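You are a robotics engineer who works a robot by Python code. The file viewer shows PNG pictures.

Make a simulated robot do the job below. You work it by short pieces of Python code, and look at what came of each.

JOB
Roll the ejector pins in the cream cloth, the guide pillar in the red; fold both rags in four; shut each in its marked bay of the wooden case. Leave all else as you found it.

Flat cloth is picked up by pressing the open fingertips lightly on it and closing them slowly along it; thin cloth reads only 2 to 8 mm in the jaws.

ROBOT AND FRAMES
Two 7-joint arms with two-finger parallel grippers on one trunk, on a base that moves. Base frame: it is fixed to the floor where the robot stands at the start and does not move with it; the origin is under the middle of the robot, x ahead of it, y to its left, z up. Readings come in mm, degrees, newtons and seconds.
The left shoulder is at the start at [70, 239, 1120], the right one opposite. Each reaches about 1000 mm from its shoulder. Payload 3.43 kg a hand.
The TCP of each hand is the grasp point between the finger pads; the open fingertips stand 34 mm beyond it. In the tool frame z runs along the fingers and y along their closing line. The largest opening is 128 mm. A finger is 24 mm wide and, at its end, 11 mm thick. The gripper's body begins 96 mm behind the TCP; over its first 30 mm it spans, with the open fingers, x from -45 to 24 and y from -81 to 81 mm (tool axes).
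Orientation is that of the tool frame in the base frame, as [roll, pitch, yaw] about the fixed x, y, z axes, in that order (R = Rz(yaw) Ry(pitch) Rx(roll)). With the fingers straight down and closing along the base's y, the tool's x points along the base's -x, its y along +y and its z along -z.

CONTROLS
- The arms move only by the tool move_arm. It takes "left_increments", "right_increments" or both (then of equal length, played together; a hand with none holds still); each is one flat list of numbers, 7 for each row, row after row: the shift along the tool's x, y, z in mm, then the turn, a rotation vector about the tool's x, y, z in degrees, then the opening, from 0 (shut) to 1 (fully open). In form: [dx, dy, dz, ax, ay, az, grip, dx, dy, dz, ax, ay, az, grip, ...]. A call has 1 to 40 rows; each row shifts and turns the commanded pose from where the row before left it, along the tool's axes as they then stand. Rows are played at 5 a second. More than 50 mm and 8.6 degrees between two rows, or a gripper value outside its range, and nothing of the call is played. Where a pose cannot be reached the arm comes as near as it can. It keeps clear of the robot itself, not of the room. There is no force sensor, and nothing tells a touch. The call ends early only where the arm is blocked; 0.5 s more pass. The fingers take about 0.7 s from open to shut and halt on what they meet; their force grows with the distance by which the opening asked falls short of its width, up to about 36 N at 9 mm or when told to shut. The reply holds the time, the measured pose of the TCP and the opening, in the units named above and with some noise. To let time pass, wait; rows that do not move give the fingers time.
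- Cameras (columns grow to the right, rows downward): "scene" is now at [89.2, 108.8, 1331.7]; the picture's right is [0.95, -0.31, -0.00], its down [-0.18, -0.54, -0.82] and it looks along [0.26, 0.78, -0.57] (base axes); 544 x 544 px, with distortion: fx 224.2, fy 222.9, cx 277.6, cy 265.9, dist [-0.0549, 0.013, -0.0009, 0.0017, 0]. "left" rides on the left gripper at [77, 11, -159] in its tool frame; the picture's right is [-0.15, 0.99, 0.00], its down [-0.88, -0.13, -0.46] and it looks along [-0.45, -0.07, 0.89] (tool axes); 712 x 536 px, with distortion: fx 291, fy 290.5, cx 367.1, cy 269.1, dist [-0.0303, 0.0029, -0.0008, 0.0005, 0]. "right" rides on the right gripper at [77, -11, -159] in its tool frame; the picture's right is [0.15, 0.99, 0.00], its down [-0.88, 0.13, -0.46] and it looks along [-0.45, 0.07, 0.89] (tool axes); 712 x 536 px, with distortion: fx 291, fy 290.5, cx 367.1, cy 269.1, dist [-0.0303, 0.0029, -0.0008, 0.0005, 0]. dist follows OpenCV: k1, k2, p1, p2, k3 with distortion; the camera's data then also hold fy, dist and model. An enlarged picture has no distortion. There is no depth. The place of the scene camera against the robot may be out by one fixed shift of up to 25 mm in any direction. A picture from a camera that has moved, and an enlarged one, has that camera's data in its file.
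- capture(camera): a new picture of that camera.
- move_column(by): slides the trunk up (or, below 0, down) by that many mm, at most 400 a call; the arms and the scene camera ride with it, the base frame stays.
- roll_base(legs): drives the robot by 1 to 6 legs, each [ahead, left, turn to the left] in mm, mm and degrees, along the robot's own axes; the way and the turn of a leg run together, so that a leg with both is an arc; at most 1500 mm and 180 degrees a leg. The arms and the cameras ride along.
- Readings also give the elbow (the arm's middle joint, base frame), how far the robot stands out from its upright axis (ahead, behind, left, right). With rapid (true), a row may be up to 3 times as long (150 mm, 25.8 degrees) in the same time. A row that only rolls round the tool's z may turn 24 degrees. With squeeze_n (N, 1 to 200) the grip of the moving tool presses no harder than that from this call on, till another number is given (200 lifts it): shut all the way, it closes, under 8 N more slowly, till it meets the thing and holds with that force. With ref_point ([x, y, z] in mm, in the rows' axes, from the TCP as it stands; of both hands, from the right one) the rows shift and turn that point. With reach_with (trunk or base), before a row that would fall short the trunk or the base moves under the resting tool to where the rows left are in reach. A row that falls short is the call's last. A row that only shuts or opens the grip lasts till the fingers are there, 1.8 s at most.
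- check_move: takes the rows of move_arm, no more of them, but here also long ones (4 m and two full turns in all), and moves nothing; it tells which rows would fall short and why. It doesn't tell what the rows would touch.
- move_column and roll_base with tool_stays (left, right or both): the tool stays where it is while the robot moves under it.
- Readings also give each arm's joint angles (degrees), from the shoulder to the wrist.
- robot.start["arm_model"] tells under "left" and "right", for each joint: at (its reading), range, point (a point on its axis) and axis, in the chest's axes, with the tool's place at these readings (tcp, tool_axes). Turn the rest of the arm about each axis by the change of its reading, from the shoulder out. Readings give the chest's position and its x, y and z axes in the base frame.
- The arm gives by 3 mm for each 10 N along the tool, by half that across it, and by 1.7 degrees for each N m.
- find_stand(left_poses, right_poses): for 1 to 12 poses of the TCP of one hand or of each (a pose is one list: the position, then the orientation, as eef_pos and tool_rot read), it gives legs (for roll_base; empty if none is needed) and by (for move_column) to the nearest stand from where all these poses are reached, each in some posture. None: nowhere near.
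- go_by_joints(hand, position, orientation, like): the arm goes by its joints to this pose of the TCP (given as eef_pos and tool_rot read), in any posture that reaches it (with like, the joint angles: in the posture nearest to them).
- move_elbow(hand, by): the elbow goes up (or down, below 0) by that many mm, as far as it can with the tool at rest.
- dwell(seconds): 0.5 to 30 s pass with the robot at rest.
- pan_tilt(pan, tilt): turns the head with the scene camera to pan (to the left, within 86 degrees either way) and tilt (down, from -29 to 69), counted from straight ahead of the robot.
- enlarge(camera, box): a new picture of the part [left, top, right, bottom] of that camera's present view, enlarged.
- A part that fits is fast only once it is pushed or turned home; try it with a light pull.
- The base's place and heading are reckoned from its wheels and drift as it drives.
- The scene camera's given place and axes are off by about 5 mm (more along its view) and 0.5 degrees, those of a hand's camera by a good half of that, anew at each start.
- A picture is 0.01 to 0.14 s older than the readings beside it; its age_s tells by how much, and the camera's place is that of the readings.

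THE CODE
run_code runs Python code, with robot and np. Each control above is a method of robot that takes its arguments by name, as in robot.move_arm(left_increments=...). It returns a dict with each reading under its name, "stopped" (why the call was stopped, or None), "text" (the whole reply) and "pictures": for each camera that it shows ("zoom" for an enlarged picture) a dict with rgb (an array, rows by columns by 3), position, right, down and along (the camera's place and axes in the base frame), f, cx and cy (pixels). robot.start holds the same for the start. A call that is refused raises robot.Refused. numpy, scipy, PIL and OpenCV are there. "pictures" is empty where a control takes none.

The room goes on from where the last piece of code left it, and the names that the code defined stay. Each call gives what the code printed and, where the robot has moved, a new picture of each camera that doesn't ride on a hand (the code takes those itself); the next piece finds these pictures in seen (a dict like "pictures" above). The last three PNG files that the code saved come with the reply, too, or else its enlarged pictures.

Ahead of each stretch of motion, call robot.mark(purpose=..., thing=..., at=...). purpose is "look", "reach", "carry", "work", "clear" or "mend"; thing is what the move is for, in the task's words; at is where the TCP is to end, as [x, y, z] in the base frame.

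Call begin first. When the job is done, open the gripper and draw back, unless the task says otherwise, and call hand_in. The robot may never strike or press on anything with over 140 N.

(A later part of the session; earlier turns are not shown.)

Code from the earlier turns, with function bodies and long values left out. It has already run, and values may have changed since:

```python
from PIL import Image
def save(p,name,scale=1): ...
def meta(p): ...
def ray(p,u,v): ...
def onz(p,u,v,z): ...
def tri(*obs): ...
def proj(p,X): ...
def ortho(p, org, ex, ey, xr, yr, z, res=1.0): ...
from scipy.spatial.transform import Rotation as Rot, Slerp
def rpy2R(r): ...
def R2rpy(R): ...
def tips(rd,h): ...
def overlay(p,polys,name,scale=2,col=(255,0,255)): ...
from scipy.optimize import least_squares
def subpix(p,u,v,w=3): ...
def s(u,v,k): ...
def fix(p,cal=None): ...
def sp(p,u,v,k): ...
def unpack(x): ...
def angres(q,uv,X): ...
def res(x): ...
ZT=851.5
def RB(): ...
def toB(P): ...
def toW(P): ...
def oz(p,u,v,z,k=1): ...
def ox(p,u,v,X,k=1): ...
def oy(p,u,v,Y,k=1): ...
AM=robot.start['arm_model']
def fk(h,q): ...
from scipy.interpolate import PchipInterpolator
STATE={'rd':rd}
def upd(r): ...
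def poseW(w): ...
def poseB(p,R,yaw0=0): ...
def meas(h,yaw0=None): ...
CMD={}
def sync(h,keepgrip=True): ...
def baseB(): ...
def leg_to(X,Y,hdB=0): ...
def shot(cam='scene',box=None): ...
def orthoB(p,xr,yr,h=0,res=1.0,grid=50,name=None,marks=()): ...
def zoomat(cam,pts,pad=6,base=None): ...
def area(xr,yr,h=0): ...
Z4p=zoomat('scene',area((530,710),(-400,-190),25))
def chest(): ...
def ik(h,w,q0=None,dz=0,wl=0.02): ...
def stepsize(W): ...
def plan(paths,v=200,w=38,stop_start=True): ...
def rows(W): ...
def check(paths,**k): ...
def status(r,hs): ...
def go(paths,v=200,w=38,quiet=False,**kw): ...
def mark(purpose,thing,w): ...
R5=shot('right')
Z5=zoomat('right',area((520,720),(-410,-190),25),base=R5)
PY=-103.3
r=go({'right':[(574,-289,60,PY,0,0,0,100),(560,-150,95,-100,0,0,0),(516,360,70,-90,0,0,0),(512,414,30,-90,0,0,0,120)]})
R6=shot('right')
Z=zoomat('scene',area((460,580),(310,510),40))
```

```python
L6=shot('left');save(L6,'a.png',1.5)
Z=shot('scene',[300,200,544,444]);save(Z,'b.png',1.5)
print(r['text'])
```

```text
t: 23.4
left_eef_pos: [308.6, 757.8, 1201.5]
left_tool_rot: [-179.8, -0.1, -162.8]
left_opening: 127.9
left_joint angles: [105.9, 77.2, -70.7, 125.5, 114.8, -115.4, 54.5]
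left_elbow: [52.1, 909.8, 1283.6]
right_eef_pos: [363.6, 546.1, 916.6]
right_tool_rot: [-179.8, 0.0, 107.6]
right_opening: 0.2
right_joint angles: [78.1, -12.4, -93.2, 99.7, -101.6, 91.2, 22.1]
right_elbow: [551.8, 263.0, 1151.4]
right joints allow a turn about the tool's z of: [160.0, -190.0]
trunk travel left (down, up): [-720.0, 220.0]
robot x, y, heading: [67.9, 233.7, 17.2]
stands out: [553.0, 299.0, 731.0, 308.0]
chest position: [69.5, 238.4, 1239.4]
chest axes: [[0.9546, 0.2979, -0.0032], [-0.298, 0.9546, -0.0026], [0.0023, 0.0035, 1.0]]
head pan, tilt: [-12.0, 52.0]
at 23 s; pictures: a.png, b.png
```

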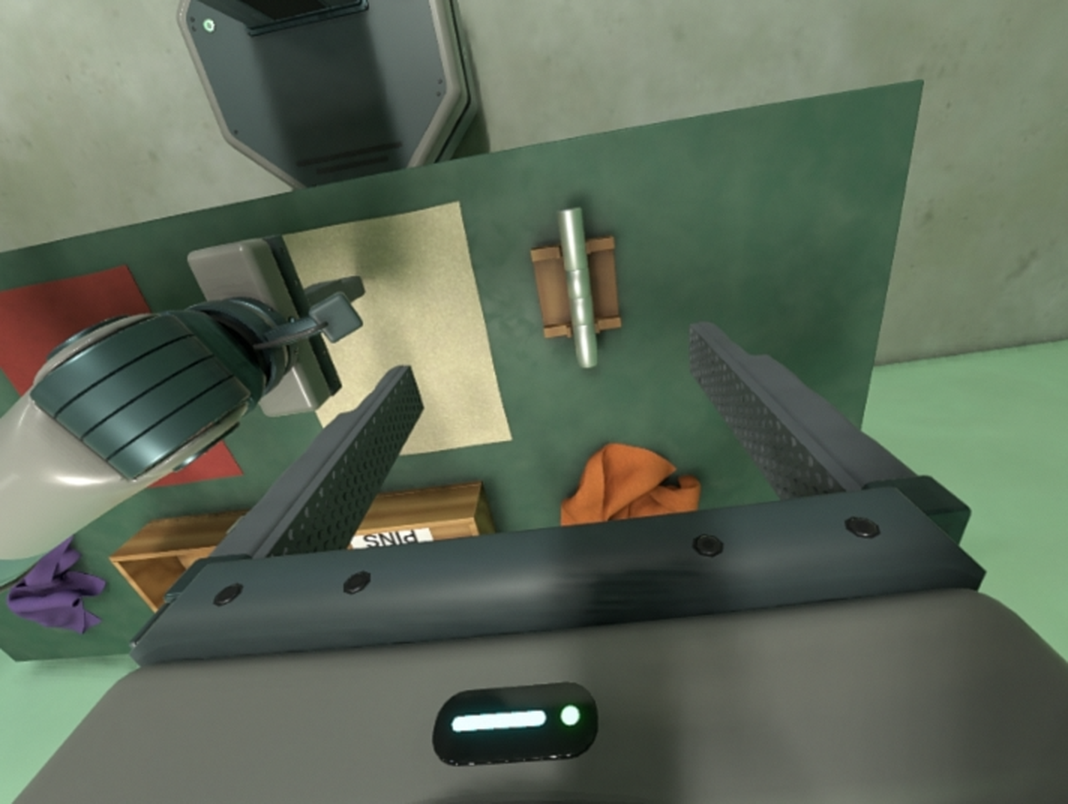

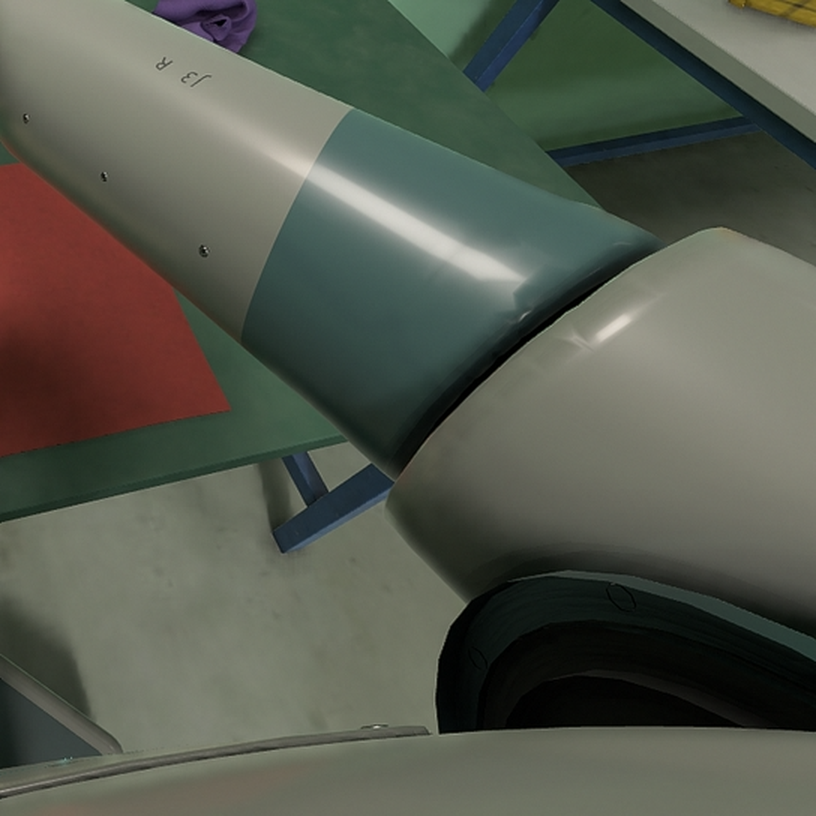

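```python
mark("mend","ejector pin 1",(574,-289,70,PY,0,0))
r=go({'right':[(520,330,80,-91,0,0,10),(565,-200,95,-101,0,0,30),(574,-289,70,PY,0,0,32)]})
R7=shot('right');
Z7=zoomat('right',area((520,720),(-410,-190),25),base=R7)
save(R7,'a.png',1.5)
orthoB(Z7,(480,760),(-420,-170),25,0.4,name='b.png');print(r['text'])
```

```text
t 28.3 19 rows
right at [ 572.4 -288.8   72.1 -103.2    0.     0.1   32. ] err [-1.6  0.2  2.1  0.1  0.   0.1] q [ 76  84 -83 120 -94  85 -41]
t: 28.3
left_eef_pos: [309.7, 756.1, 1202.6]
left_tool_rot: [-179.9, -0.1, -162.8]
left_opening: 127.9
left_joint angles: [105.7, 77.4, -70.8, 125.2, 114.5, -115.3, 54.0]
left_elbow: [50.2, 908.9, 1281.0]
right_eef_pos: [632.8, -103.4, 957.6]
right_tool_rot: [-180.0, -0.1, 94.3]
right_opening: 32.0
right_joint angles: [76.5, 83.8, -82.8, 119.7, -94.4, 85.1, -40.9]
right_elbow: [403.7, -355.4, 1224.9]
right joints allow a turn about the tool's z of: [210.0, -130.0]
trunk travel left (down, up): [-720.0, 220.0]
robot x, y, heading: [67.9, 233.7, 17.2]
stands out: [509.0, 299.0, 728.0, 736.0]
chest position: [69.5, 234.4, 1238.9]
chest axes: [[0.9546, 0.2979, -0.0024], [-0.2979, 0.9546, 0.0001], [0.0023, 0.0006, 1.0]]
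head pan, tilt: [-12.0, 52.0]
at 28 s; pictures: scene, a.png, b.png
```

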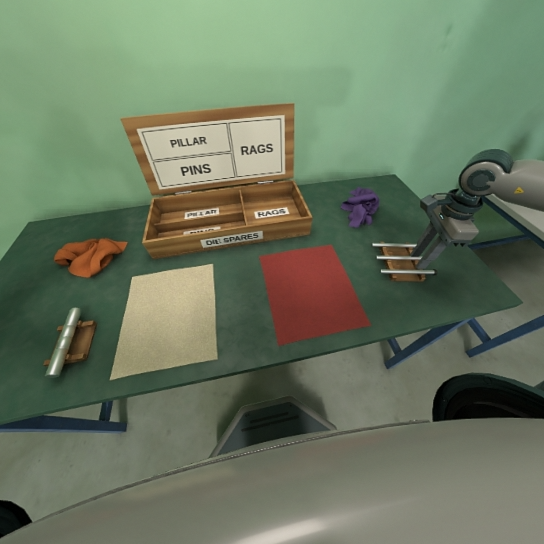

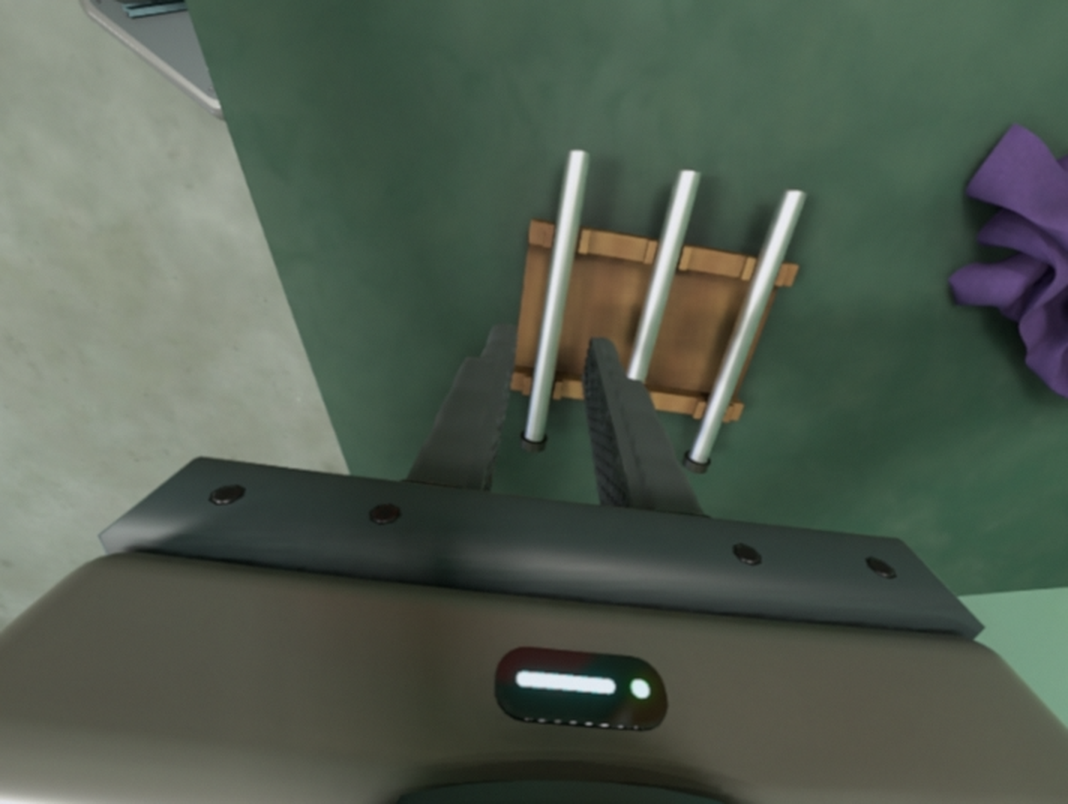

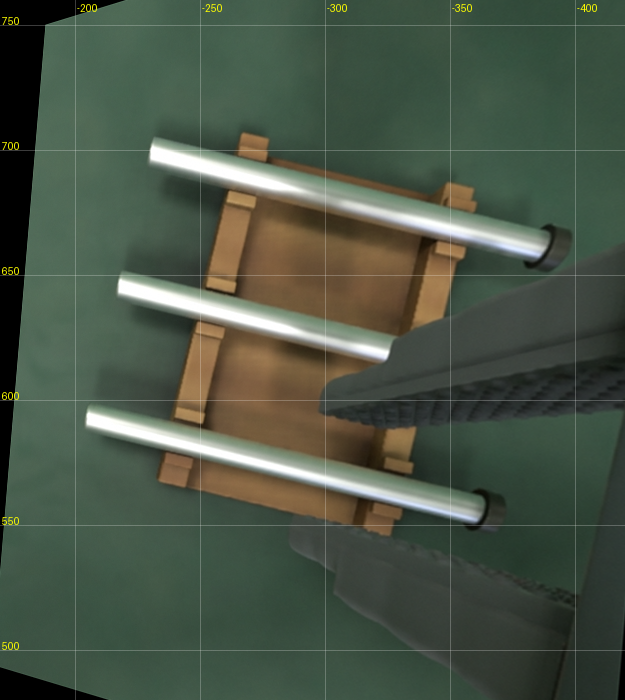

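```python
def camM(p): return np.stack([p['right'],p['down'],p['along']],1)
TC={}
for h,p in (('right',R7),('left',shot('left'))):
    R=rpy2R(r[h+'_tool_rot']);t=np.array(r[h+'_eef_pos']);TC[h]=(R.T@(p['position']-t),R.T@camM(p));print(TC[h][0]);print(np.round(TC[h][1].T*100,1))
def now(h,n=4):
    o=[]
    for i in range(n):
        p=robot.capture(camera=h)['pictures'][h];R=camM(p)@TC[h][1].T;u,_,vt=np.linalg.svd(R);R=u@vt
        o.append(poseB(p['position']-R@TC[h][0],R,CMD[h][3]))
    return np.mean(o,0),np.std(o,0)
print(now('right'),CMD['right'])
CMD['right'][:3]+=[-1.3,0,2.0]
r=go({'right':[(574,-289,40,PY,0,0,30,120),(574,-289,18,PY,0,0,30,70),(574,-289,18,PY,0,0,0,-0.2),(574,-289,18,PY,0,0,0,-0.4)]})
mark("carry","ejector pin 1",(512,414,4,-90,0,0))
r=go({'right':[(574,-289,60,PY,0,0,0,100)]})
R8=shot('right');save(R8,'a.png',1.5)
```

```text
[  76.4  -10.1 -160.2]
[[ 14.4  99.    0. ]
 [-88.2  12.9 -45.4]
 [-44.9   6.6  89.1]]
[  77.1   11.4 -158.6]
[[-14.5  99.   -0.1]
 [-88.1 -12.9 -45.6]
 [-45.1  -6.5  89. ]]
(array([ 572.4, -288.8,   72.1, -103.2,    0. ,    0.1]), array([0., 0., 0., 0., 0., 0.])) [ 574.  -289.    70.  -103.3    0.     0.    32. ]
t 30.2 6 rows
right at [ 575.2 -289.5   18.6 -103.2   -0.1    0.1   11.1] err [ 1.2 -0.5  0.6  0.1 -0.1  0.1] q [ 71  82 -85 118 -99  78 -41]
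t 31.2 2 rows
right at [ 575.5 -290.6   59.4 -103.2   -0.1    0.    11.1] err [ 1.5 -1.6 -0.6  0.1 -0.1  0. ] q [ 78  83 -87 119 -95  83 -41]
at 31 s; pictures: scene, a.png
```

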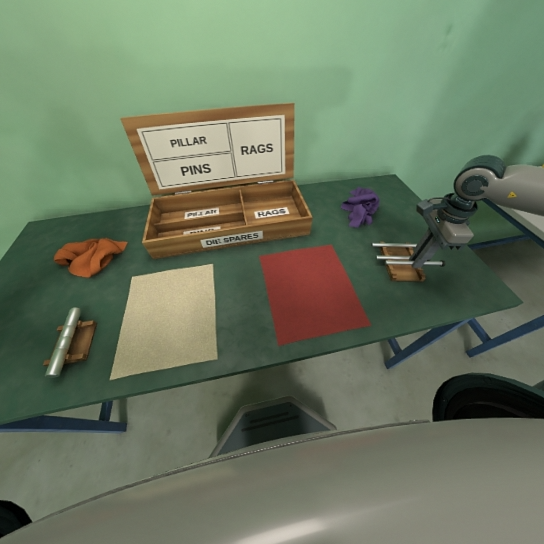

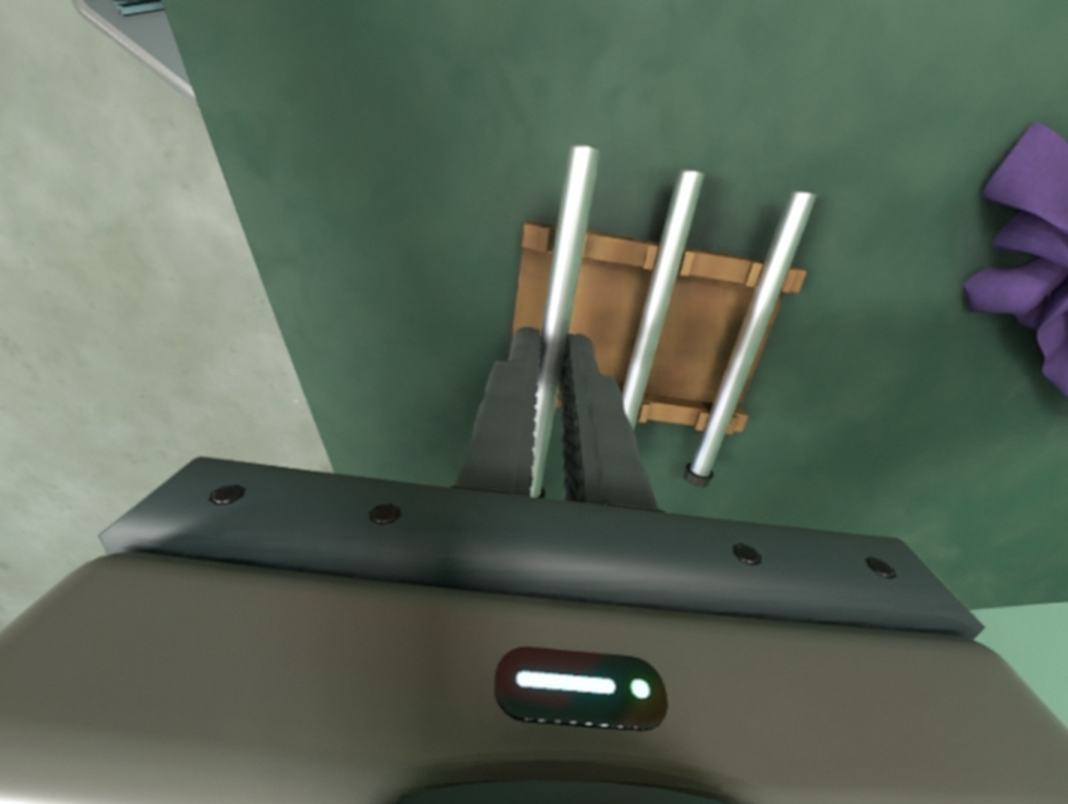

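```python
r=go({'right':[(560,-150,90,-100,0,0,0),(516,360,65,-90,0,0,0),(514,414,25,-90,0,0,0,120),(514,414,8,-90,0,0,0,40)]})
Z=zoomat('scene',area((480,550),(320,505),20));save(Z,'a.png',1.5)
Zl=zoomat('left',area((480,550),(320,505),20));save(Zl,'b.png',1.2)
R9=shot('right');save(R9,'c.png',1.2)
```

```text
t 36.9 22 rows
right at [512.9 415.    8.9 -90.   -0.4  -0.2  11.1] err [-1.1  1.   0.9 -0.  -0.4 -0.2] q [  76  -12  -95   98 -104   90   21]
at 37 s; pictures: scene, a.png, b.png, c.png
```

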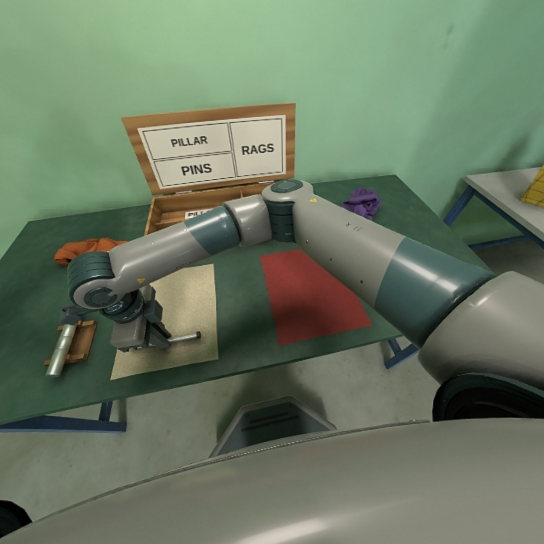

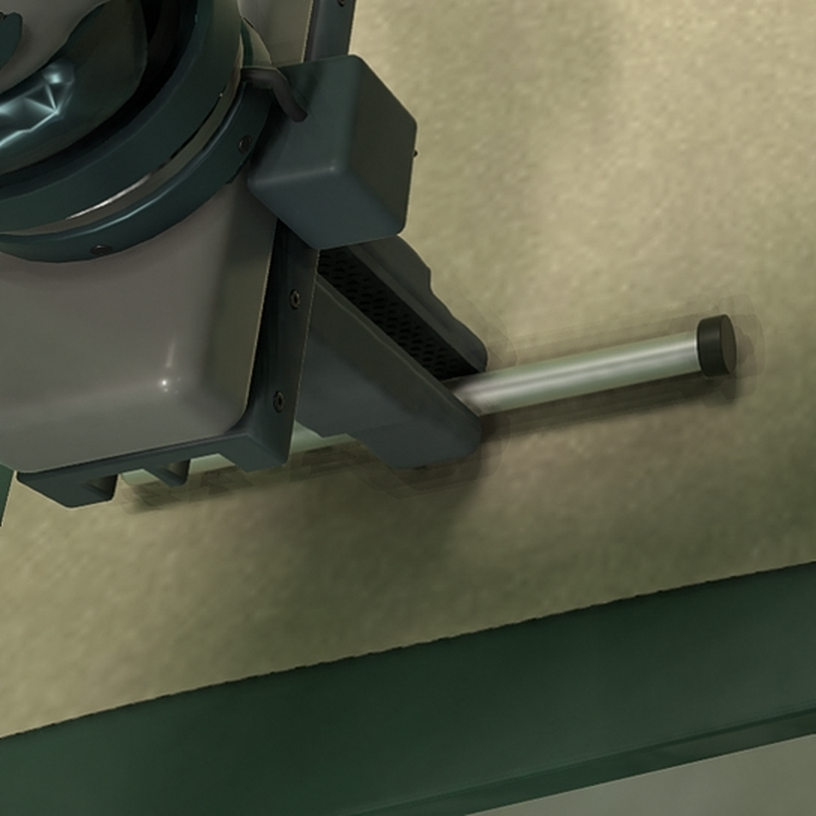

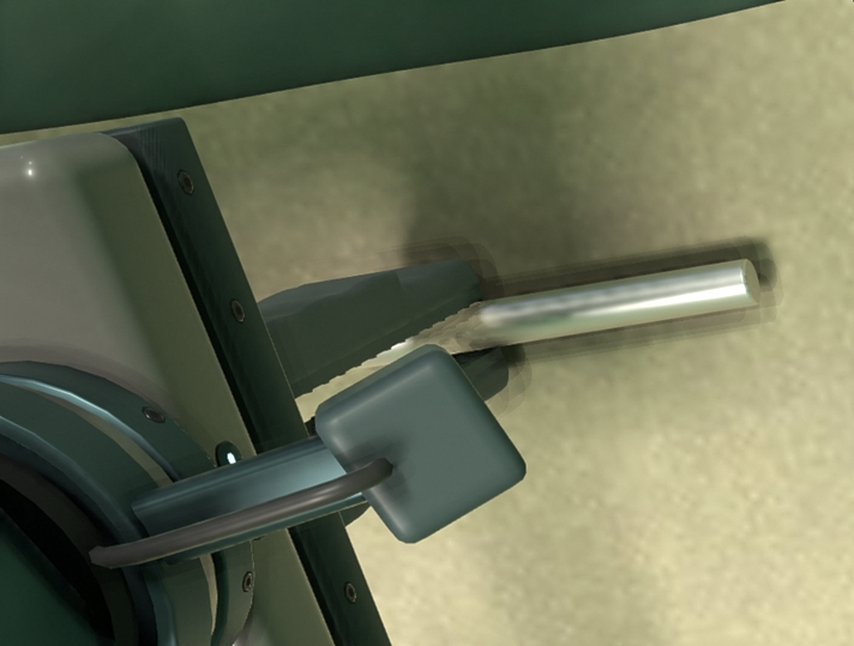

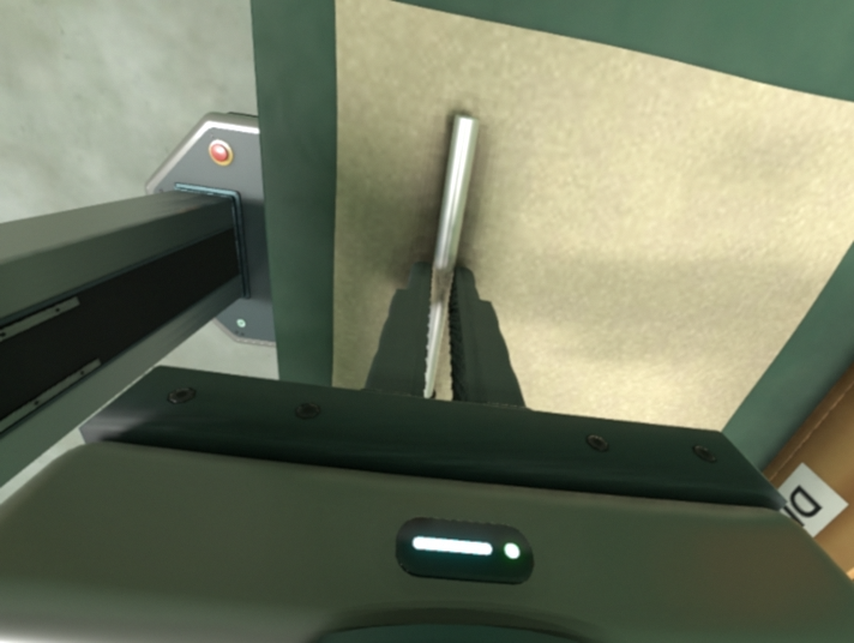

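```python
r=go({'right':[(514,414,1.5,-90,0,0,0,20)]})
mark("clear","ejector pin 1",(514,414,40,-90,0,0))
r=go({'right':[(514,414,1.5,-90,0,0,15,-0.2),(514,414,1.5,-90,0,0,19,-0.2),(514,414,35,-90,0,0,22,80)]})
Z=zoomat('scene',area((480,550),(320,505),20));save(Z,'a.png',1.2)
R9=shot('right');orthoB(R9,(430,620),(300,560),6,0.4,name='b.png')
```

```text
t 37.7 2 rows
right at [514.1 412.3   2.4 -90.1  -0.2  -0.7  11.1] err [ 0.1 -1.7  0.9 -0.1 -0.2 -0.7] q [  76  -13  -95   98 -104   90   21]
t 39.1 4 rows
right at [514.  411.7  35.2 -90.   -0.2   0.1  21.8] err [-0.  -2.3  0.2  0.  -0.2  0.1] q [  78  -12  -92  100 -102   92   22]
at 39 s; pictures: scene, a.png, b.png
```

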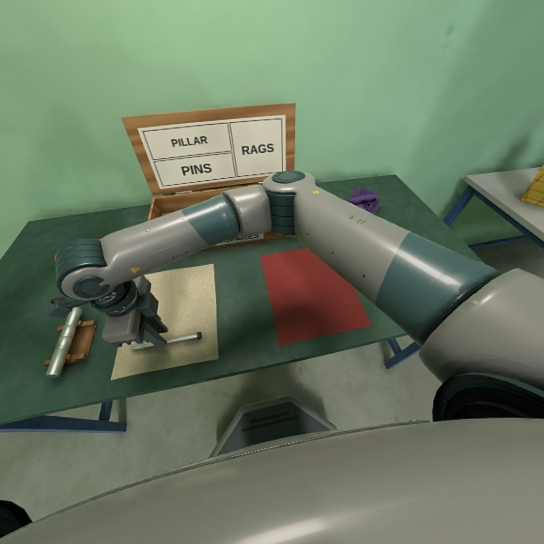

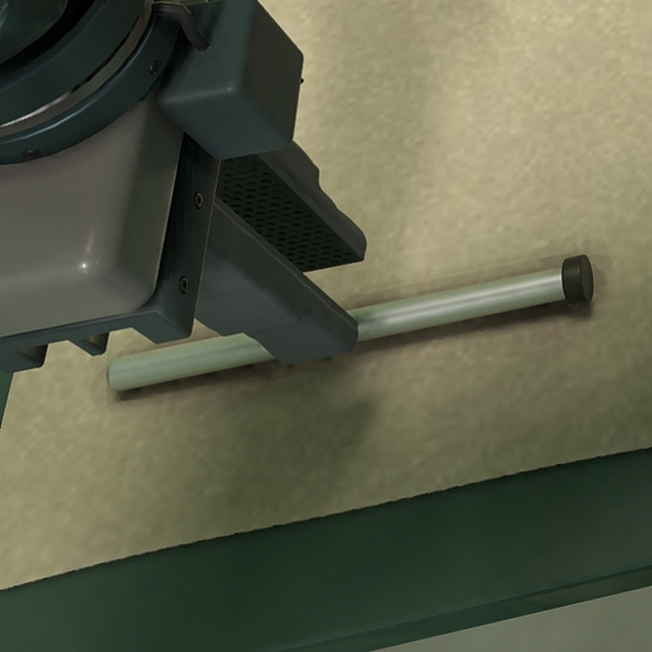

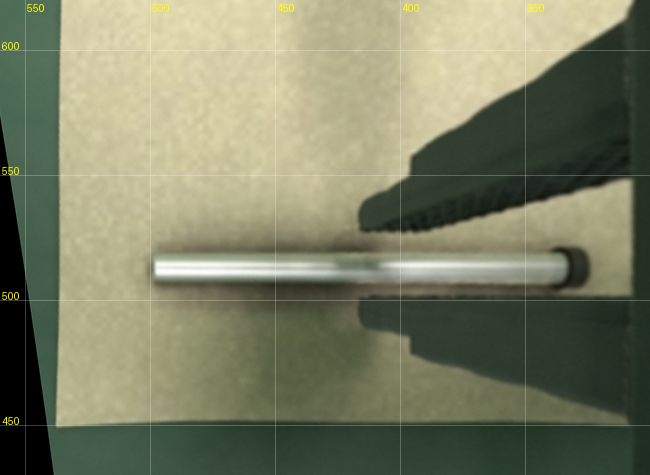

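```python
def fetch_pin(X,Y,Xp,Yp,name,last=False):
    mark("reach",name,(X,Y,18,PY,0,0))
    go({'right':[(CMD['right'][0]+8,320,75,-91,0,0,26),(X-10,Y+90,85,-101,0,0,30),(X,Y,42,PY,0,0,30,140),(X,Y,18,PY,0,0,30,60),(X,Y,18,PY,0,0,0,-0.2),(X,Y,18,PY,0,0,0,-0.4)]})
    mark("carry",name,(Xp,Yp,2,-90,0,0))
    r=go({'right':[(X,Y,60,PY,0,0,0,100)]})
    assert r['right_opening']>8
    r=go({'right':[(X-12,-150,90,-100,0,0,0),(Xp+2,360,65,-90,0,0,0),(Xp,Yp,22,-90,0,0,0,120),(Xp,Yp,2,-90,0,0,0,30)]})
    assert r['right_opening']>8
    mark("clear",name,(Xp,Yp,35,-90,0,0))
    r=go({'right':[(Xp,Yp,2,-90,0,0,15,-0.2),(Xp,Yp,2,-90,0,0,16,-0.2),(Xp,Yp,18,-90,0,0,16,60),(Xp,Yp,35,-90,0,0,22,80)]})
fetch_pin(627,-302,540,406,"ejector pin 2")
R9=shot('right');orthoB(R9,(430,620),(300,560),6,0.4,name='b.png')
```

```text
t 45.7 26 rows
right at [ 628.6 -304.8   16.2 -103.3   -0.1    0.1   11.1] err [ 1.6 -2.8 -1.8  0.  -0.1  0.1] q [ 74  77 -86 108 -97  79 -46]
t 46.7 2 rows
right at [ 628.  -304.9   58.1 -103.2    0.     0.2   11.1] err [ 1.  -2.9 -1.9  0.1  0.   0.2] q [ 76  78 -83 109 -95  84 -46]
t 51.9 24 rows
right at [539.6 406.6   1.5 -90.   -0.2  -0.4  11.1] err [-0.4  0.6 -0.5 -0.  -0.2 -0.4] q [  76  -11  -95   96 -104   90   17]
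t 53.5 4 rows
right at [539.6 405.9  34.  -89.9  -0.2  -0.   22.6] err [-0.4 -0.1 -1.   0.1 -0.2 -0. ] q [  78  -10  -92   97 -101   91   18]
at 54 s; pictures: scene, b.png
```

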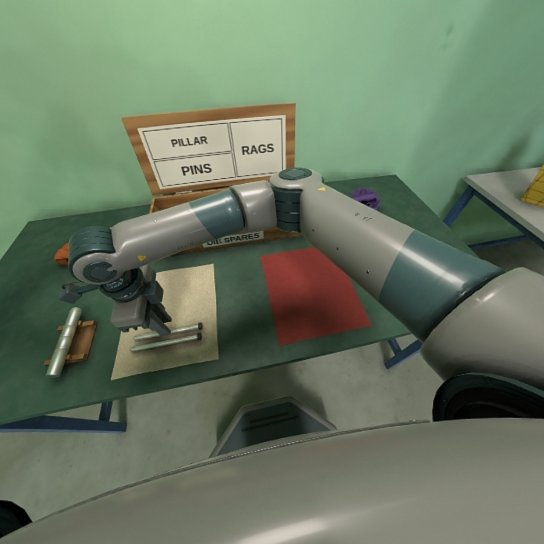

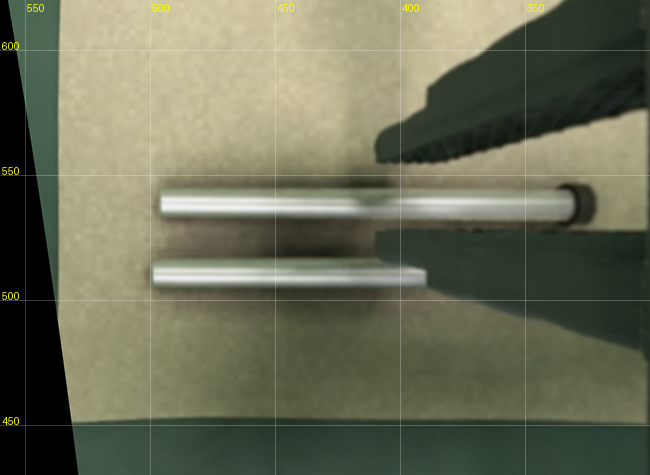

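```python
fetch_pin(679.5,-313,566,416,"ejector pin 3")
R9=shot('right');orthoB(R9,(430,620),(300,560),6,0.4,name='b.png')
Zl=zoomat('left',area((440,600),(290,540),20));orthoB(Zl,(430,620),(280,560),6,0.4,name='a.png')
```

```text
t 59.5 26 rows
right at [ 680.5 -313.4   17.3 -103.1   -0.1    0.1   10.9] err [ 1.  -0.4 -0.7  0.2 -0.1  0.1] q [ 77  71 -88  97 -96  80 -50]
t 60.5 2 rows
right at [ 680.8 -314.2   59.3 -103.1   -0.1    0.1   10.9] err [ 1.3 -1.2 -0.7  0.2 -0.1  0.1] q [ 80  72 -86  99 -94  85 -50]
t 65.7 24 rows
right at [565.8 416.1   1.7 -90.   -0.3  -0.1  10.9] err [-0.2  0.1 -0.3 -0.  -0.3 -0.1] q [  77  -12  -94   90 -103   88   12]
t 67.8 4 rows
right at [567.5 416.   34.2 -90.   -0.2   0.1  22.4] err [ 1.5  0.  -0.8  0.  -0.2  0.1] q [  79  -11  -92   92 -101   90   13]
at 68 s; pictures: scene, b.png, a.png
```

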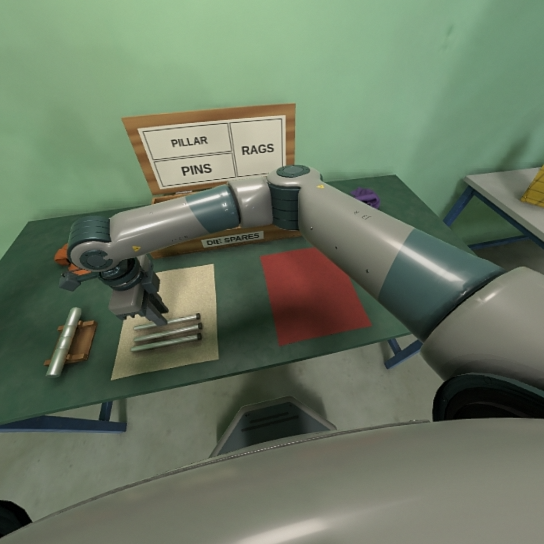

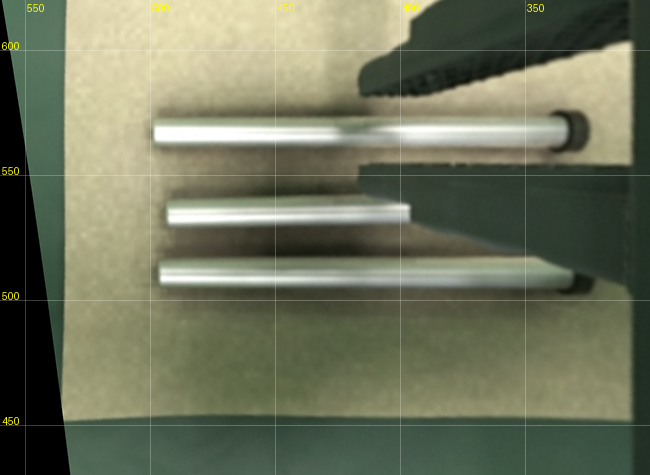

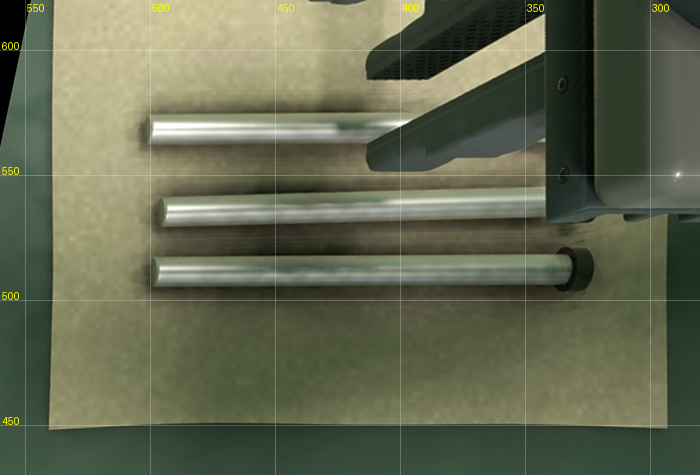

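```python
mark("work","ejector pins: draw together",(545,412,5,-90,0,0))
r=go({'right':[(541,412,28,-90,0,0,90,-0.6),(541,412,5,-90,0,0,90,50),(545,412,5,-90,0,0,44,-1.2),(545,412,5,-90,0,0,44,-0.2),(545,412,6,-90,0,0,54,-0.2),(540,408,35,-90,0,0,54,90)]})
R9=shot('right');orthoB(R9,(430,620),(300,560),6,0.4,name='b.png')
Zl=zoomat('left',area((440,600),(290,540),20));orthoB(Zl,(430,620),(280,560),6,0.4,name='a.png')
sync('left')
check({'right':[(480,325,50,-90,0,0,30),(465,322,25,-90,0,0,26),(465,322,0,-90,0,0,26),(530,322,50,-90,0,0,0),(565,322,20,-90,-20,0,0)],
       'left':[(480,560,170,-60,0,0,60),(465,502,25,-90,0,0,26),(465,502,0,-90,0,0,26),(530,502,50,-90,0,0,0),(565,502,20,-90,-20,0,0)]});
print(ik('left',(465,502,0,-90,0,0)),ik('right',(465,322,0,-90,0,0)))
```

```text
t 72.1 15 rows
right at [542.  405.5  33.  -89.9  -0.1  -0.   53.7] err [ 2.  -2.5 -2.   0.1 -0.1 -0. ] q [  79  -11  -93   97 -101   90   18]
22 rows: left hand would fall short: row 10, 11, 12, 13, 14 (row 10: joint 4 at its end (1 is at the shoulder); short by 12.0 mm and 3.0 degrees; another posture of the arm reaches the last pose; with reach_with the robot looks for a place from which the rows are in reach)
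(array([  17.9,   52.6,  -28.3,  144. ,   65. , -115. ,  -25.9]), 14.739759092133689, array([316.5, 772.1, 989.8])) (array([  81.1,   -4.4, -102.9,  117.3, -103.6,   83.4,   33.3]), 0.00011823916176638984, array([ 621.8,   25.9, 1167.8]))
at 72 s; pictures: scene, b.png, a.png
```

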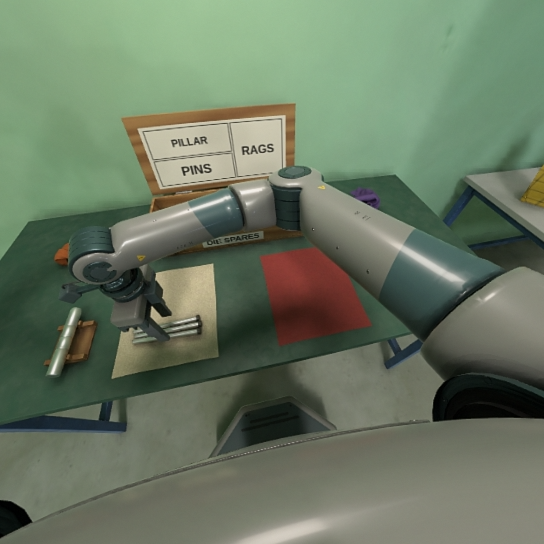

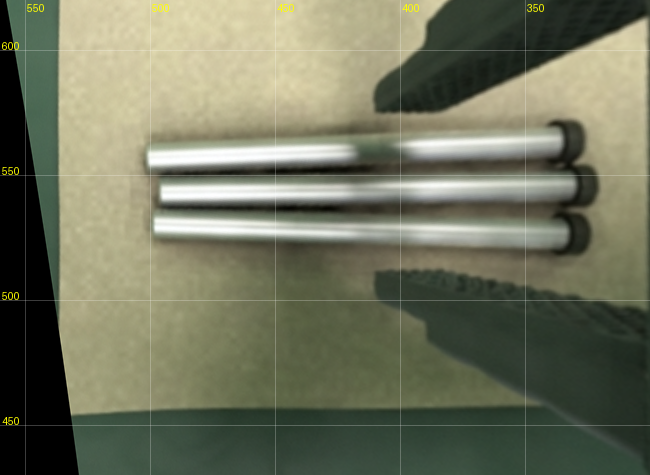

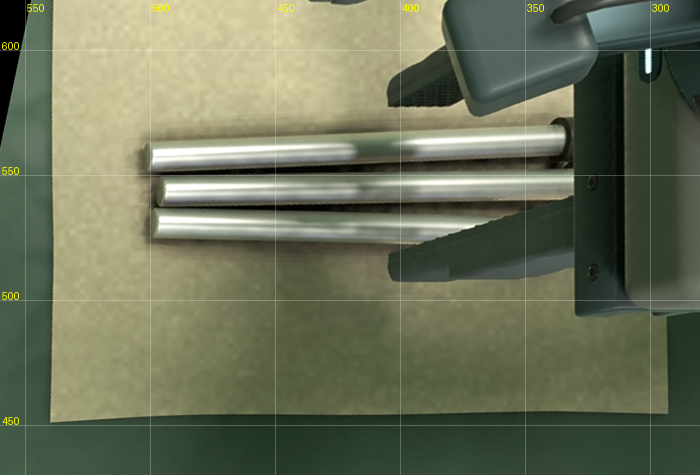

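```python
for dz in (60,100,140):
    print(dz)
    for h,w in (('left',(468,502,0,-90,0,0)),('left',(430,502,30,-90,20,0)),('left',(735,502,0,-90,0,0)),('left',(557,655,20,0,0,0)),('left',(530,15,10,-90,0,0)),('left',(530,15,10,90,0,0)),('right',(735,322,0,-90,0,0)),('left',(870,320,30,-90,10,0)),('right',(980,320,30,-90,20,0))):
        print(h,w,*ik(h,w,dz=dz))
```

```text
60
left (468, 502, 0, -90, 0, 0) [ 61.8  66.1 -97.1 141.7  56.6 -79.5 -10.3] 0.0003272638151842551 [ 382.7  819.6 1200.6]
left (430, 502, 30, -90, 20, 0) [ -14.6   15.6   13.7  144.    27.3 -115.   -82.7] 83.78165195518224 [131.7 563.8 895. ]
left (735, 502, 0, -90, 0, 0) [ 73.2  47.5 -92.8  96.3  76.7 -76.4 -39.1] 0.00012384683504344294 [ 505.1  734.4 1208.1]
left (557, 655, 20, 0, 0, 0) [ 64.9  79.1 -89.1 120.8  73.2 -72.3  44.5] 9.643191816828721e-05 [ 308.5  855.7 1252.6]
left (530, 15, 10, -90, 0, 0) [  73.6   -9.  -100.9   96.4   72.9  -83.9   18. ] 0.00019318075947830147 [ 603.7  342.  1176.7]
left (530, 15, 10, 90, 0, 0) [  40.7  -11.4  -68.1   95.1   38.4 -115.   172. ] 17.61689838521091 [483.4 326.3 994.7]
right (735, 322, 0, -90, 0, 0) [  76.3   -2.7  -98.2   69.9 -100.5   78.4  -15.5] 0.00013174744103983872 [ 616.4   14.  1195. ]
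left (870, 320, 30, -90, 10, 0) [ 78.4  21.9 -94.2  75.1  73.1 -73.5 -33.4] 0.00017653183795628624 [ 605.7  569.8 1215.6]
right (980, 320, 30, -90, 20, 0) [  78.1  -23.  -113.8    9.9  -85.7   57.6  -52.1] 18.133258634195364 [ 575.4  156.5 1208.6]
100
left (468, 502, 0, -90, 0, 0) [ 57.2  64.5 -98.4 137.6  51.5 -76.4 -10.8] 0.0002537582580260779 [ 382.4  813.8 1220.6]
left (430, 502, 30, -90, 20, 0) [  -5.4  -23.    40.9  144.     1.  -113.6 -135.5] 56.49531495550951 [190.5 293.6 937.3]
left (735, 502, 0, -90, 0, 0) [ 69.6  46.1 -93.1  93.1  74.4 -73.3 -40. ] 0.00013042675727716475 [ 505.2  726.6 1226.8]
left (557, 655, 20, 0, 0, 0) [ 60.2  77.  -89.6 117.8  69.7 -68.3  44.9] 9.646938252281308e-05 [ 317.   851.3 1276.7]
left (530, 15, 10, -90, 0, 0) [  68.9   -8.8 -102.1   93.5   68.6  -83.1   16. ] 0.00019833733620041712 [ 592.3  343.3 1183.7]
left (530, 15, 10, 90, 0, 0) [  37.8  -11.1  -69.5   93.5   34.7 -113.8  172. ] 0.000503230244671285 [ 467.2  328.  1020. ]
right (735, 322, 0, -90, 0, 0) [  72.5   -3.7  -98.7   66.2 -103.3   76.4  -17.4] 0.00014628736178993253 [ 607.6   21.  1208.3]
left (870, 320, 30, -90, 10, 0) [ 75.1  20.8 -94.6  72.   71.  -70.7 -34.4] 0.0001877816216616415 [ 602.4  561.9 1231.8]
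right (980, 320, 30, -90, 20, 0) [  75.6  -23.  -124.1    9.9  -77.3   53.1  -51.4] 26.15045394566636 [ 570.7  153.9 1227.1]
140
left (468, 502, 0, -90, 0, 0) [ 53.1  62.7 -99.4 133.   47.3 -73.1 -11.3] 0.00019401706500981537 [ 382.6  806.7 1240.7]
left (430, 502, 30, -90, 20, 0) [ -14.4  -23.    35.9  144.     4.3 -104.5 -130.4] 24.81634389196215 [129.6 291.7 984.8]
left (735, 502, 0, -90, 0, 0) [ 66.2  44.4 -93.5  89.3  72.3 -70.1 -41.2] 0.00013946726972069467 [ 505.4  717.  1245.5]
left (557, 655, 20, 0, 0, 0) [ 55.7  74.6 -89.9 114.2  66.6 -64.4  45.2] 9.821264898885091e-05 [ 325.8  845.5 1298.4]
left (530, 15, 10, -90, 0, 0) [  64.3   -8.7 -103.    89.8   64.4  -82.    13.4] 0.00020283711159601944 [ 578.4  344.1 1192.6]
left (530, 15, 10, 90, 0, 0) [  37.5   -9.6  -73.1   89.8   34.8 -107.6  172. ] 0.00043059498009345254 [ 465.7  338.2 1055.4]
right (735, 322, 0, -90, 0, 0) [  68.8   -4.9  -99.1   61.5 -105.7   74.   -19.8] 0.00017100109829519926 [ 596.8   30.4 1222.6]
left (870, 320, 30, -90, 10, 0) [ 71.8  19.3 -94.9  68.2  69.2 -67.7 -35.7] 0.0002047551394870726 [ 598.2  551.5 1248.3]
right (980, 320, 30, -90, 20, 0) [  70.9  -21.9 -105.1    9.9  -99.3   51.5  -50.4] 35.95584070533179 [ 565.2  150.8 1246.2]
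at 72 s; pictures: none, as the robot has not moved
```

```python
mark("reach","front edge of the cream cloth",(475,322,0,-90,0,0))
r=upd(robot.move_column(by=120,tool_stays='both'));print(r['stopped']);status(r,['left','right'])
P={'right':[(505,350,45,-90,0,0,34),(475,322,35,-90,0,0,28),(475,322,10,-90,0,0,28,80)],
   'left':[(495,560,150,-65,0,0,60),(475,502,35,-90,0,0,28),(475,502,10,-90,0,0,28,80)]}
check(P);
```

```text
None
left at [522.3 629.9 314.1  -0.2  -0.2  -0.2 127.9] err [-0.3  1.3 -2.5  0.1 -0.1  0. ] q [  93   83  -78  133  101 -101   51]
right at [540.6 407.5  33.1 -89.8  -0.4   0.1  53.7] err [ 0.6 -0.5 -1.9  0.2 -0.4  0.1] q [  70  -11 -101   90 -110   83   14]
17 rows: every row is in reach
at 74 s; pictures: scene
```

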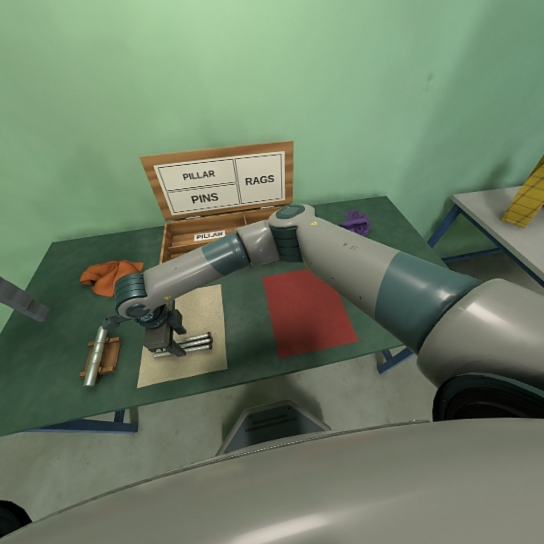

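```python
CMD['left'][:3]+=[-0.3,1,-2];CMD['right'][:3]+=[0.5,-0.5,-1.2]
r=go(P)
def both(xr,yr,h=0,res=0.4,name='a.png',hs=('left','right'),marks=()):
    ims=[orthoB(shot(c),xr,yr,h,res,marks=marks) for c in hs]
    Image.fromarray(np.vstack([np.array(i) for i in ims])).save(name)
both((420,600),(270,570))
Z=zoomat('scene',area((440,580),(290,540),20));save(Z,'b.png',1.5)
```

```text
t 79.0 17 rows
right at [475.8 322.1  10.8 -89.9  -0.    0.1  29. ] err [ 0.8  0.1  0.8  0.1 -0.   0.1] q [  67   -2 -106  109 -118   84   26]
left at [474.8 502.7  12.1 -89.8   0.   -0.1  28.5] err [-0.2  0.7  2.1  0.2  0.  -0.1] q [  61   63 -104  137   51  -74   -9]
at 79 s; pictures: scene, a.png, b.png
```

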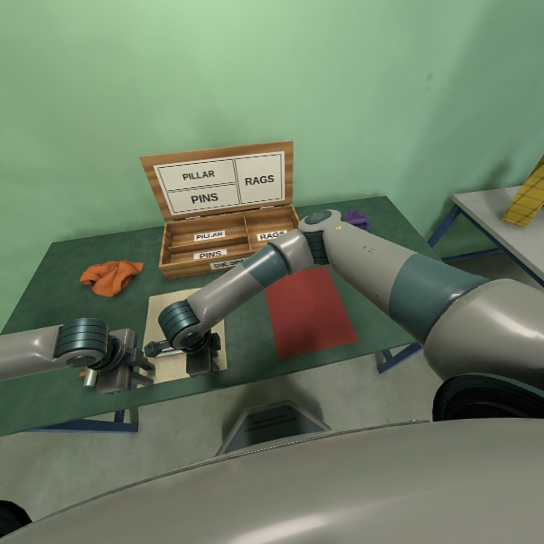

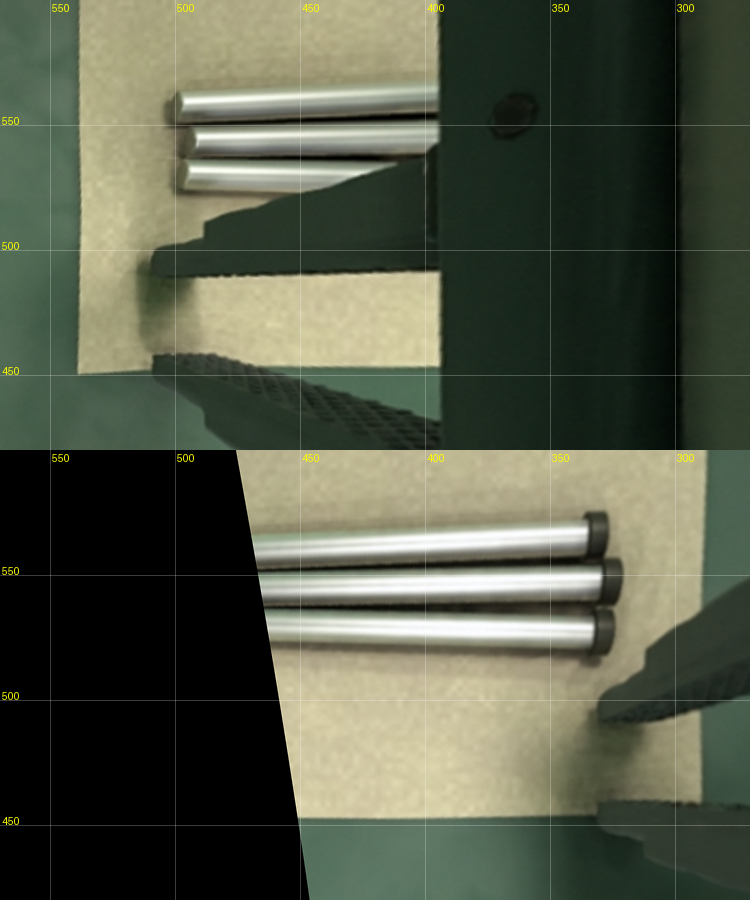

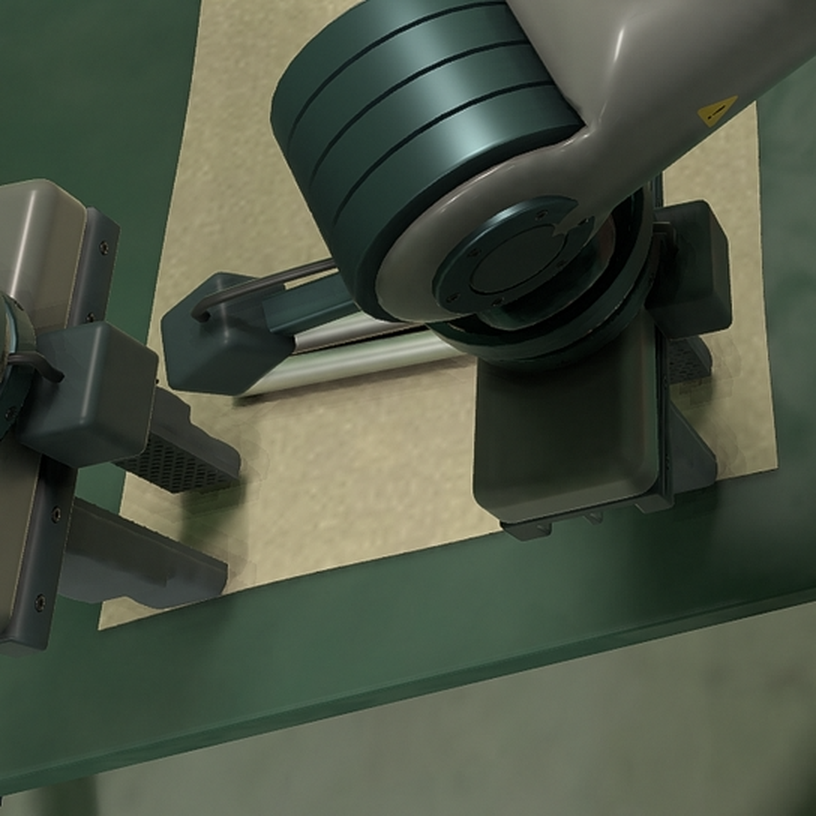

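```python
r=go({'right':[(477,322,-2,-90,0,0,28,20)],'left':[(477,502,-2.5,-90,0,0,28,20)]})
mark("work","cream cloth: pinch the front edge",(490,322,0,-90,0,0))
r=go({'right':[(489,322,-2,-90,0,0,4,-1.4),(490,322,-2,-90,0,0,0,-0.2),(490,322,-2,-90,0,0,0,-0.2)],'left':[(489,502,-2.5,-90,0,0,4,-1.4),(490,502,-2.5,-90,0,0,0,-0.2),(490,502,-2.5,-90,0,0,0,-0.2)]})
def tipzoom(h,w=150):
    p=shot(h);c=proj(fix(p),toW(CMD[h][:3]+[0,0,ZT]))[0]
    return shot(h,[c[0]-w,c[1]-w*0.753,c[0]+w,c[1]+w*0.753])
def tz(name='a.png',w=150,hs=('left','right')): Image.fromarray(np.hstack([tipzoom(h,w)['rgb'] for h in hs])).save(name)
tz('a.png',90)
Z=zoomat('scene',area((440,580),(290,540),20));save(Z,'b.png',1.5)
```

```text
t 80.4 3 rows
right at [476.  322.4   1.3 -89.9  -0.4  -0.   28. ] err [-1.   0.4  3.3  0.1 -0.4 -0. ] q [  66   -2 -107  108 -118   83   25]
left at [476.8 500.6   0.4 -89.8  -0.1  -0.1  28.5] err [-0.2 -1.4  2.9  0.2 -0.1 -0.1] q [  60   63 -104  135   50  -73   -9]
t 82.8 9 rows
right at [490.3 322.5   0.3 -89.9   0.   -0.1   3.4] err [ 0.3  0.5  2.3  0.1  0.  -0.1] q [  66   -2 -107  106 -117   83   23]
left at [490.6 500.9   1.  -89.8  -0.1   0.3   0.5] err [ 0.6 -1.1  3.5  0.2 -0.1  0.3] q [  61   62 -103  133   52  -73  -10]
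at 83 s; pictures: scene, a.png, b.png
```

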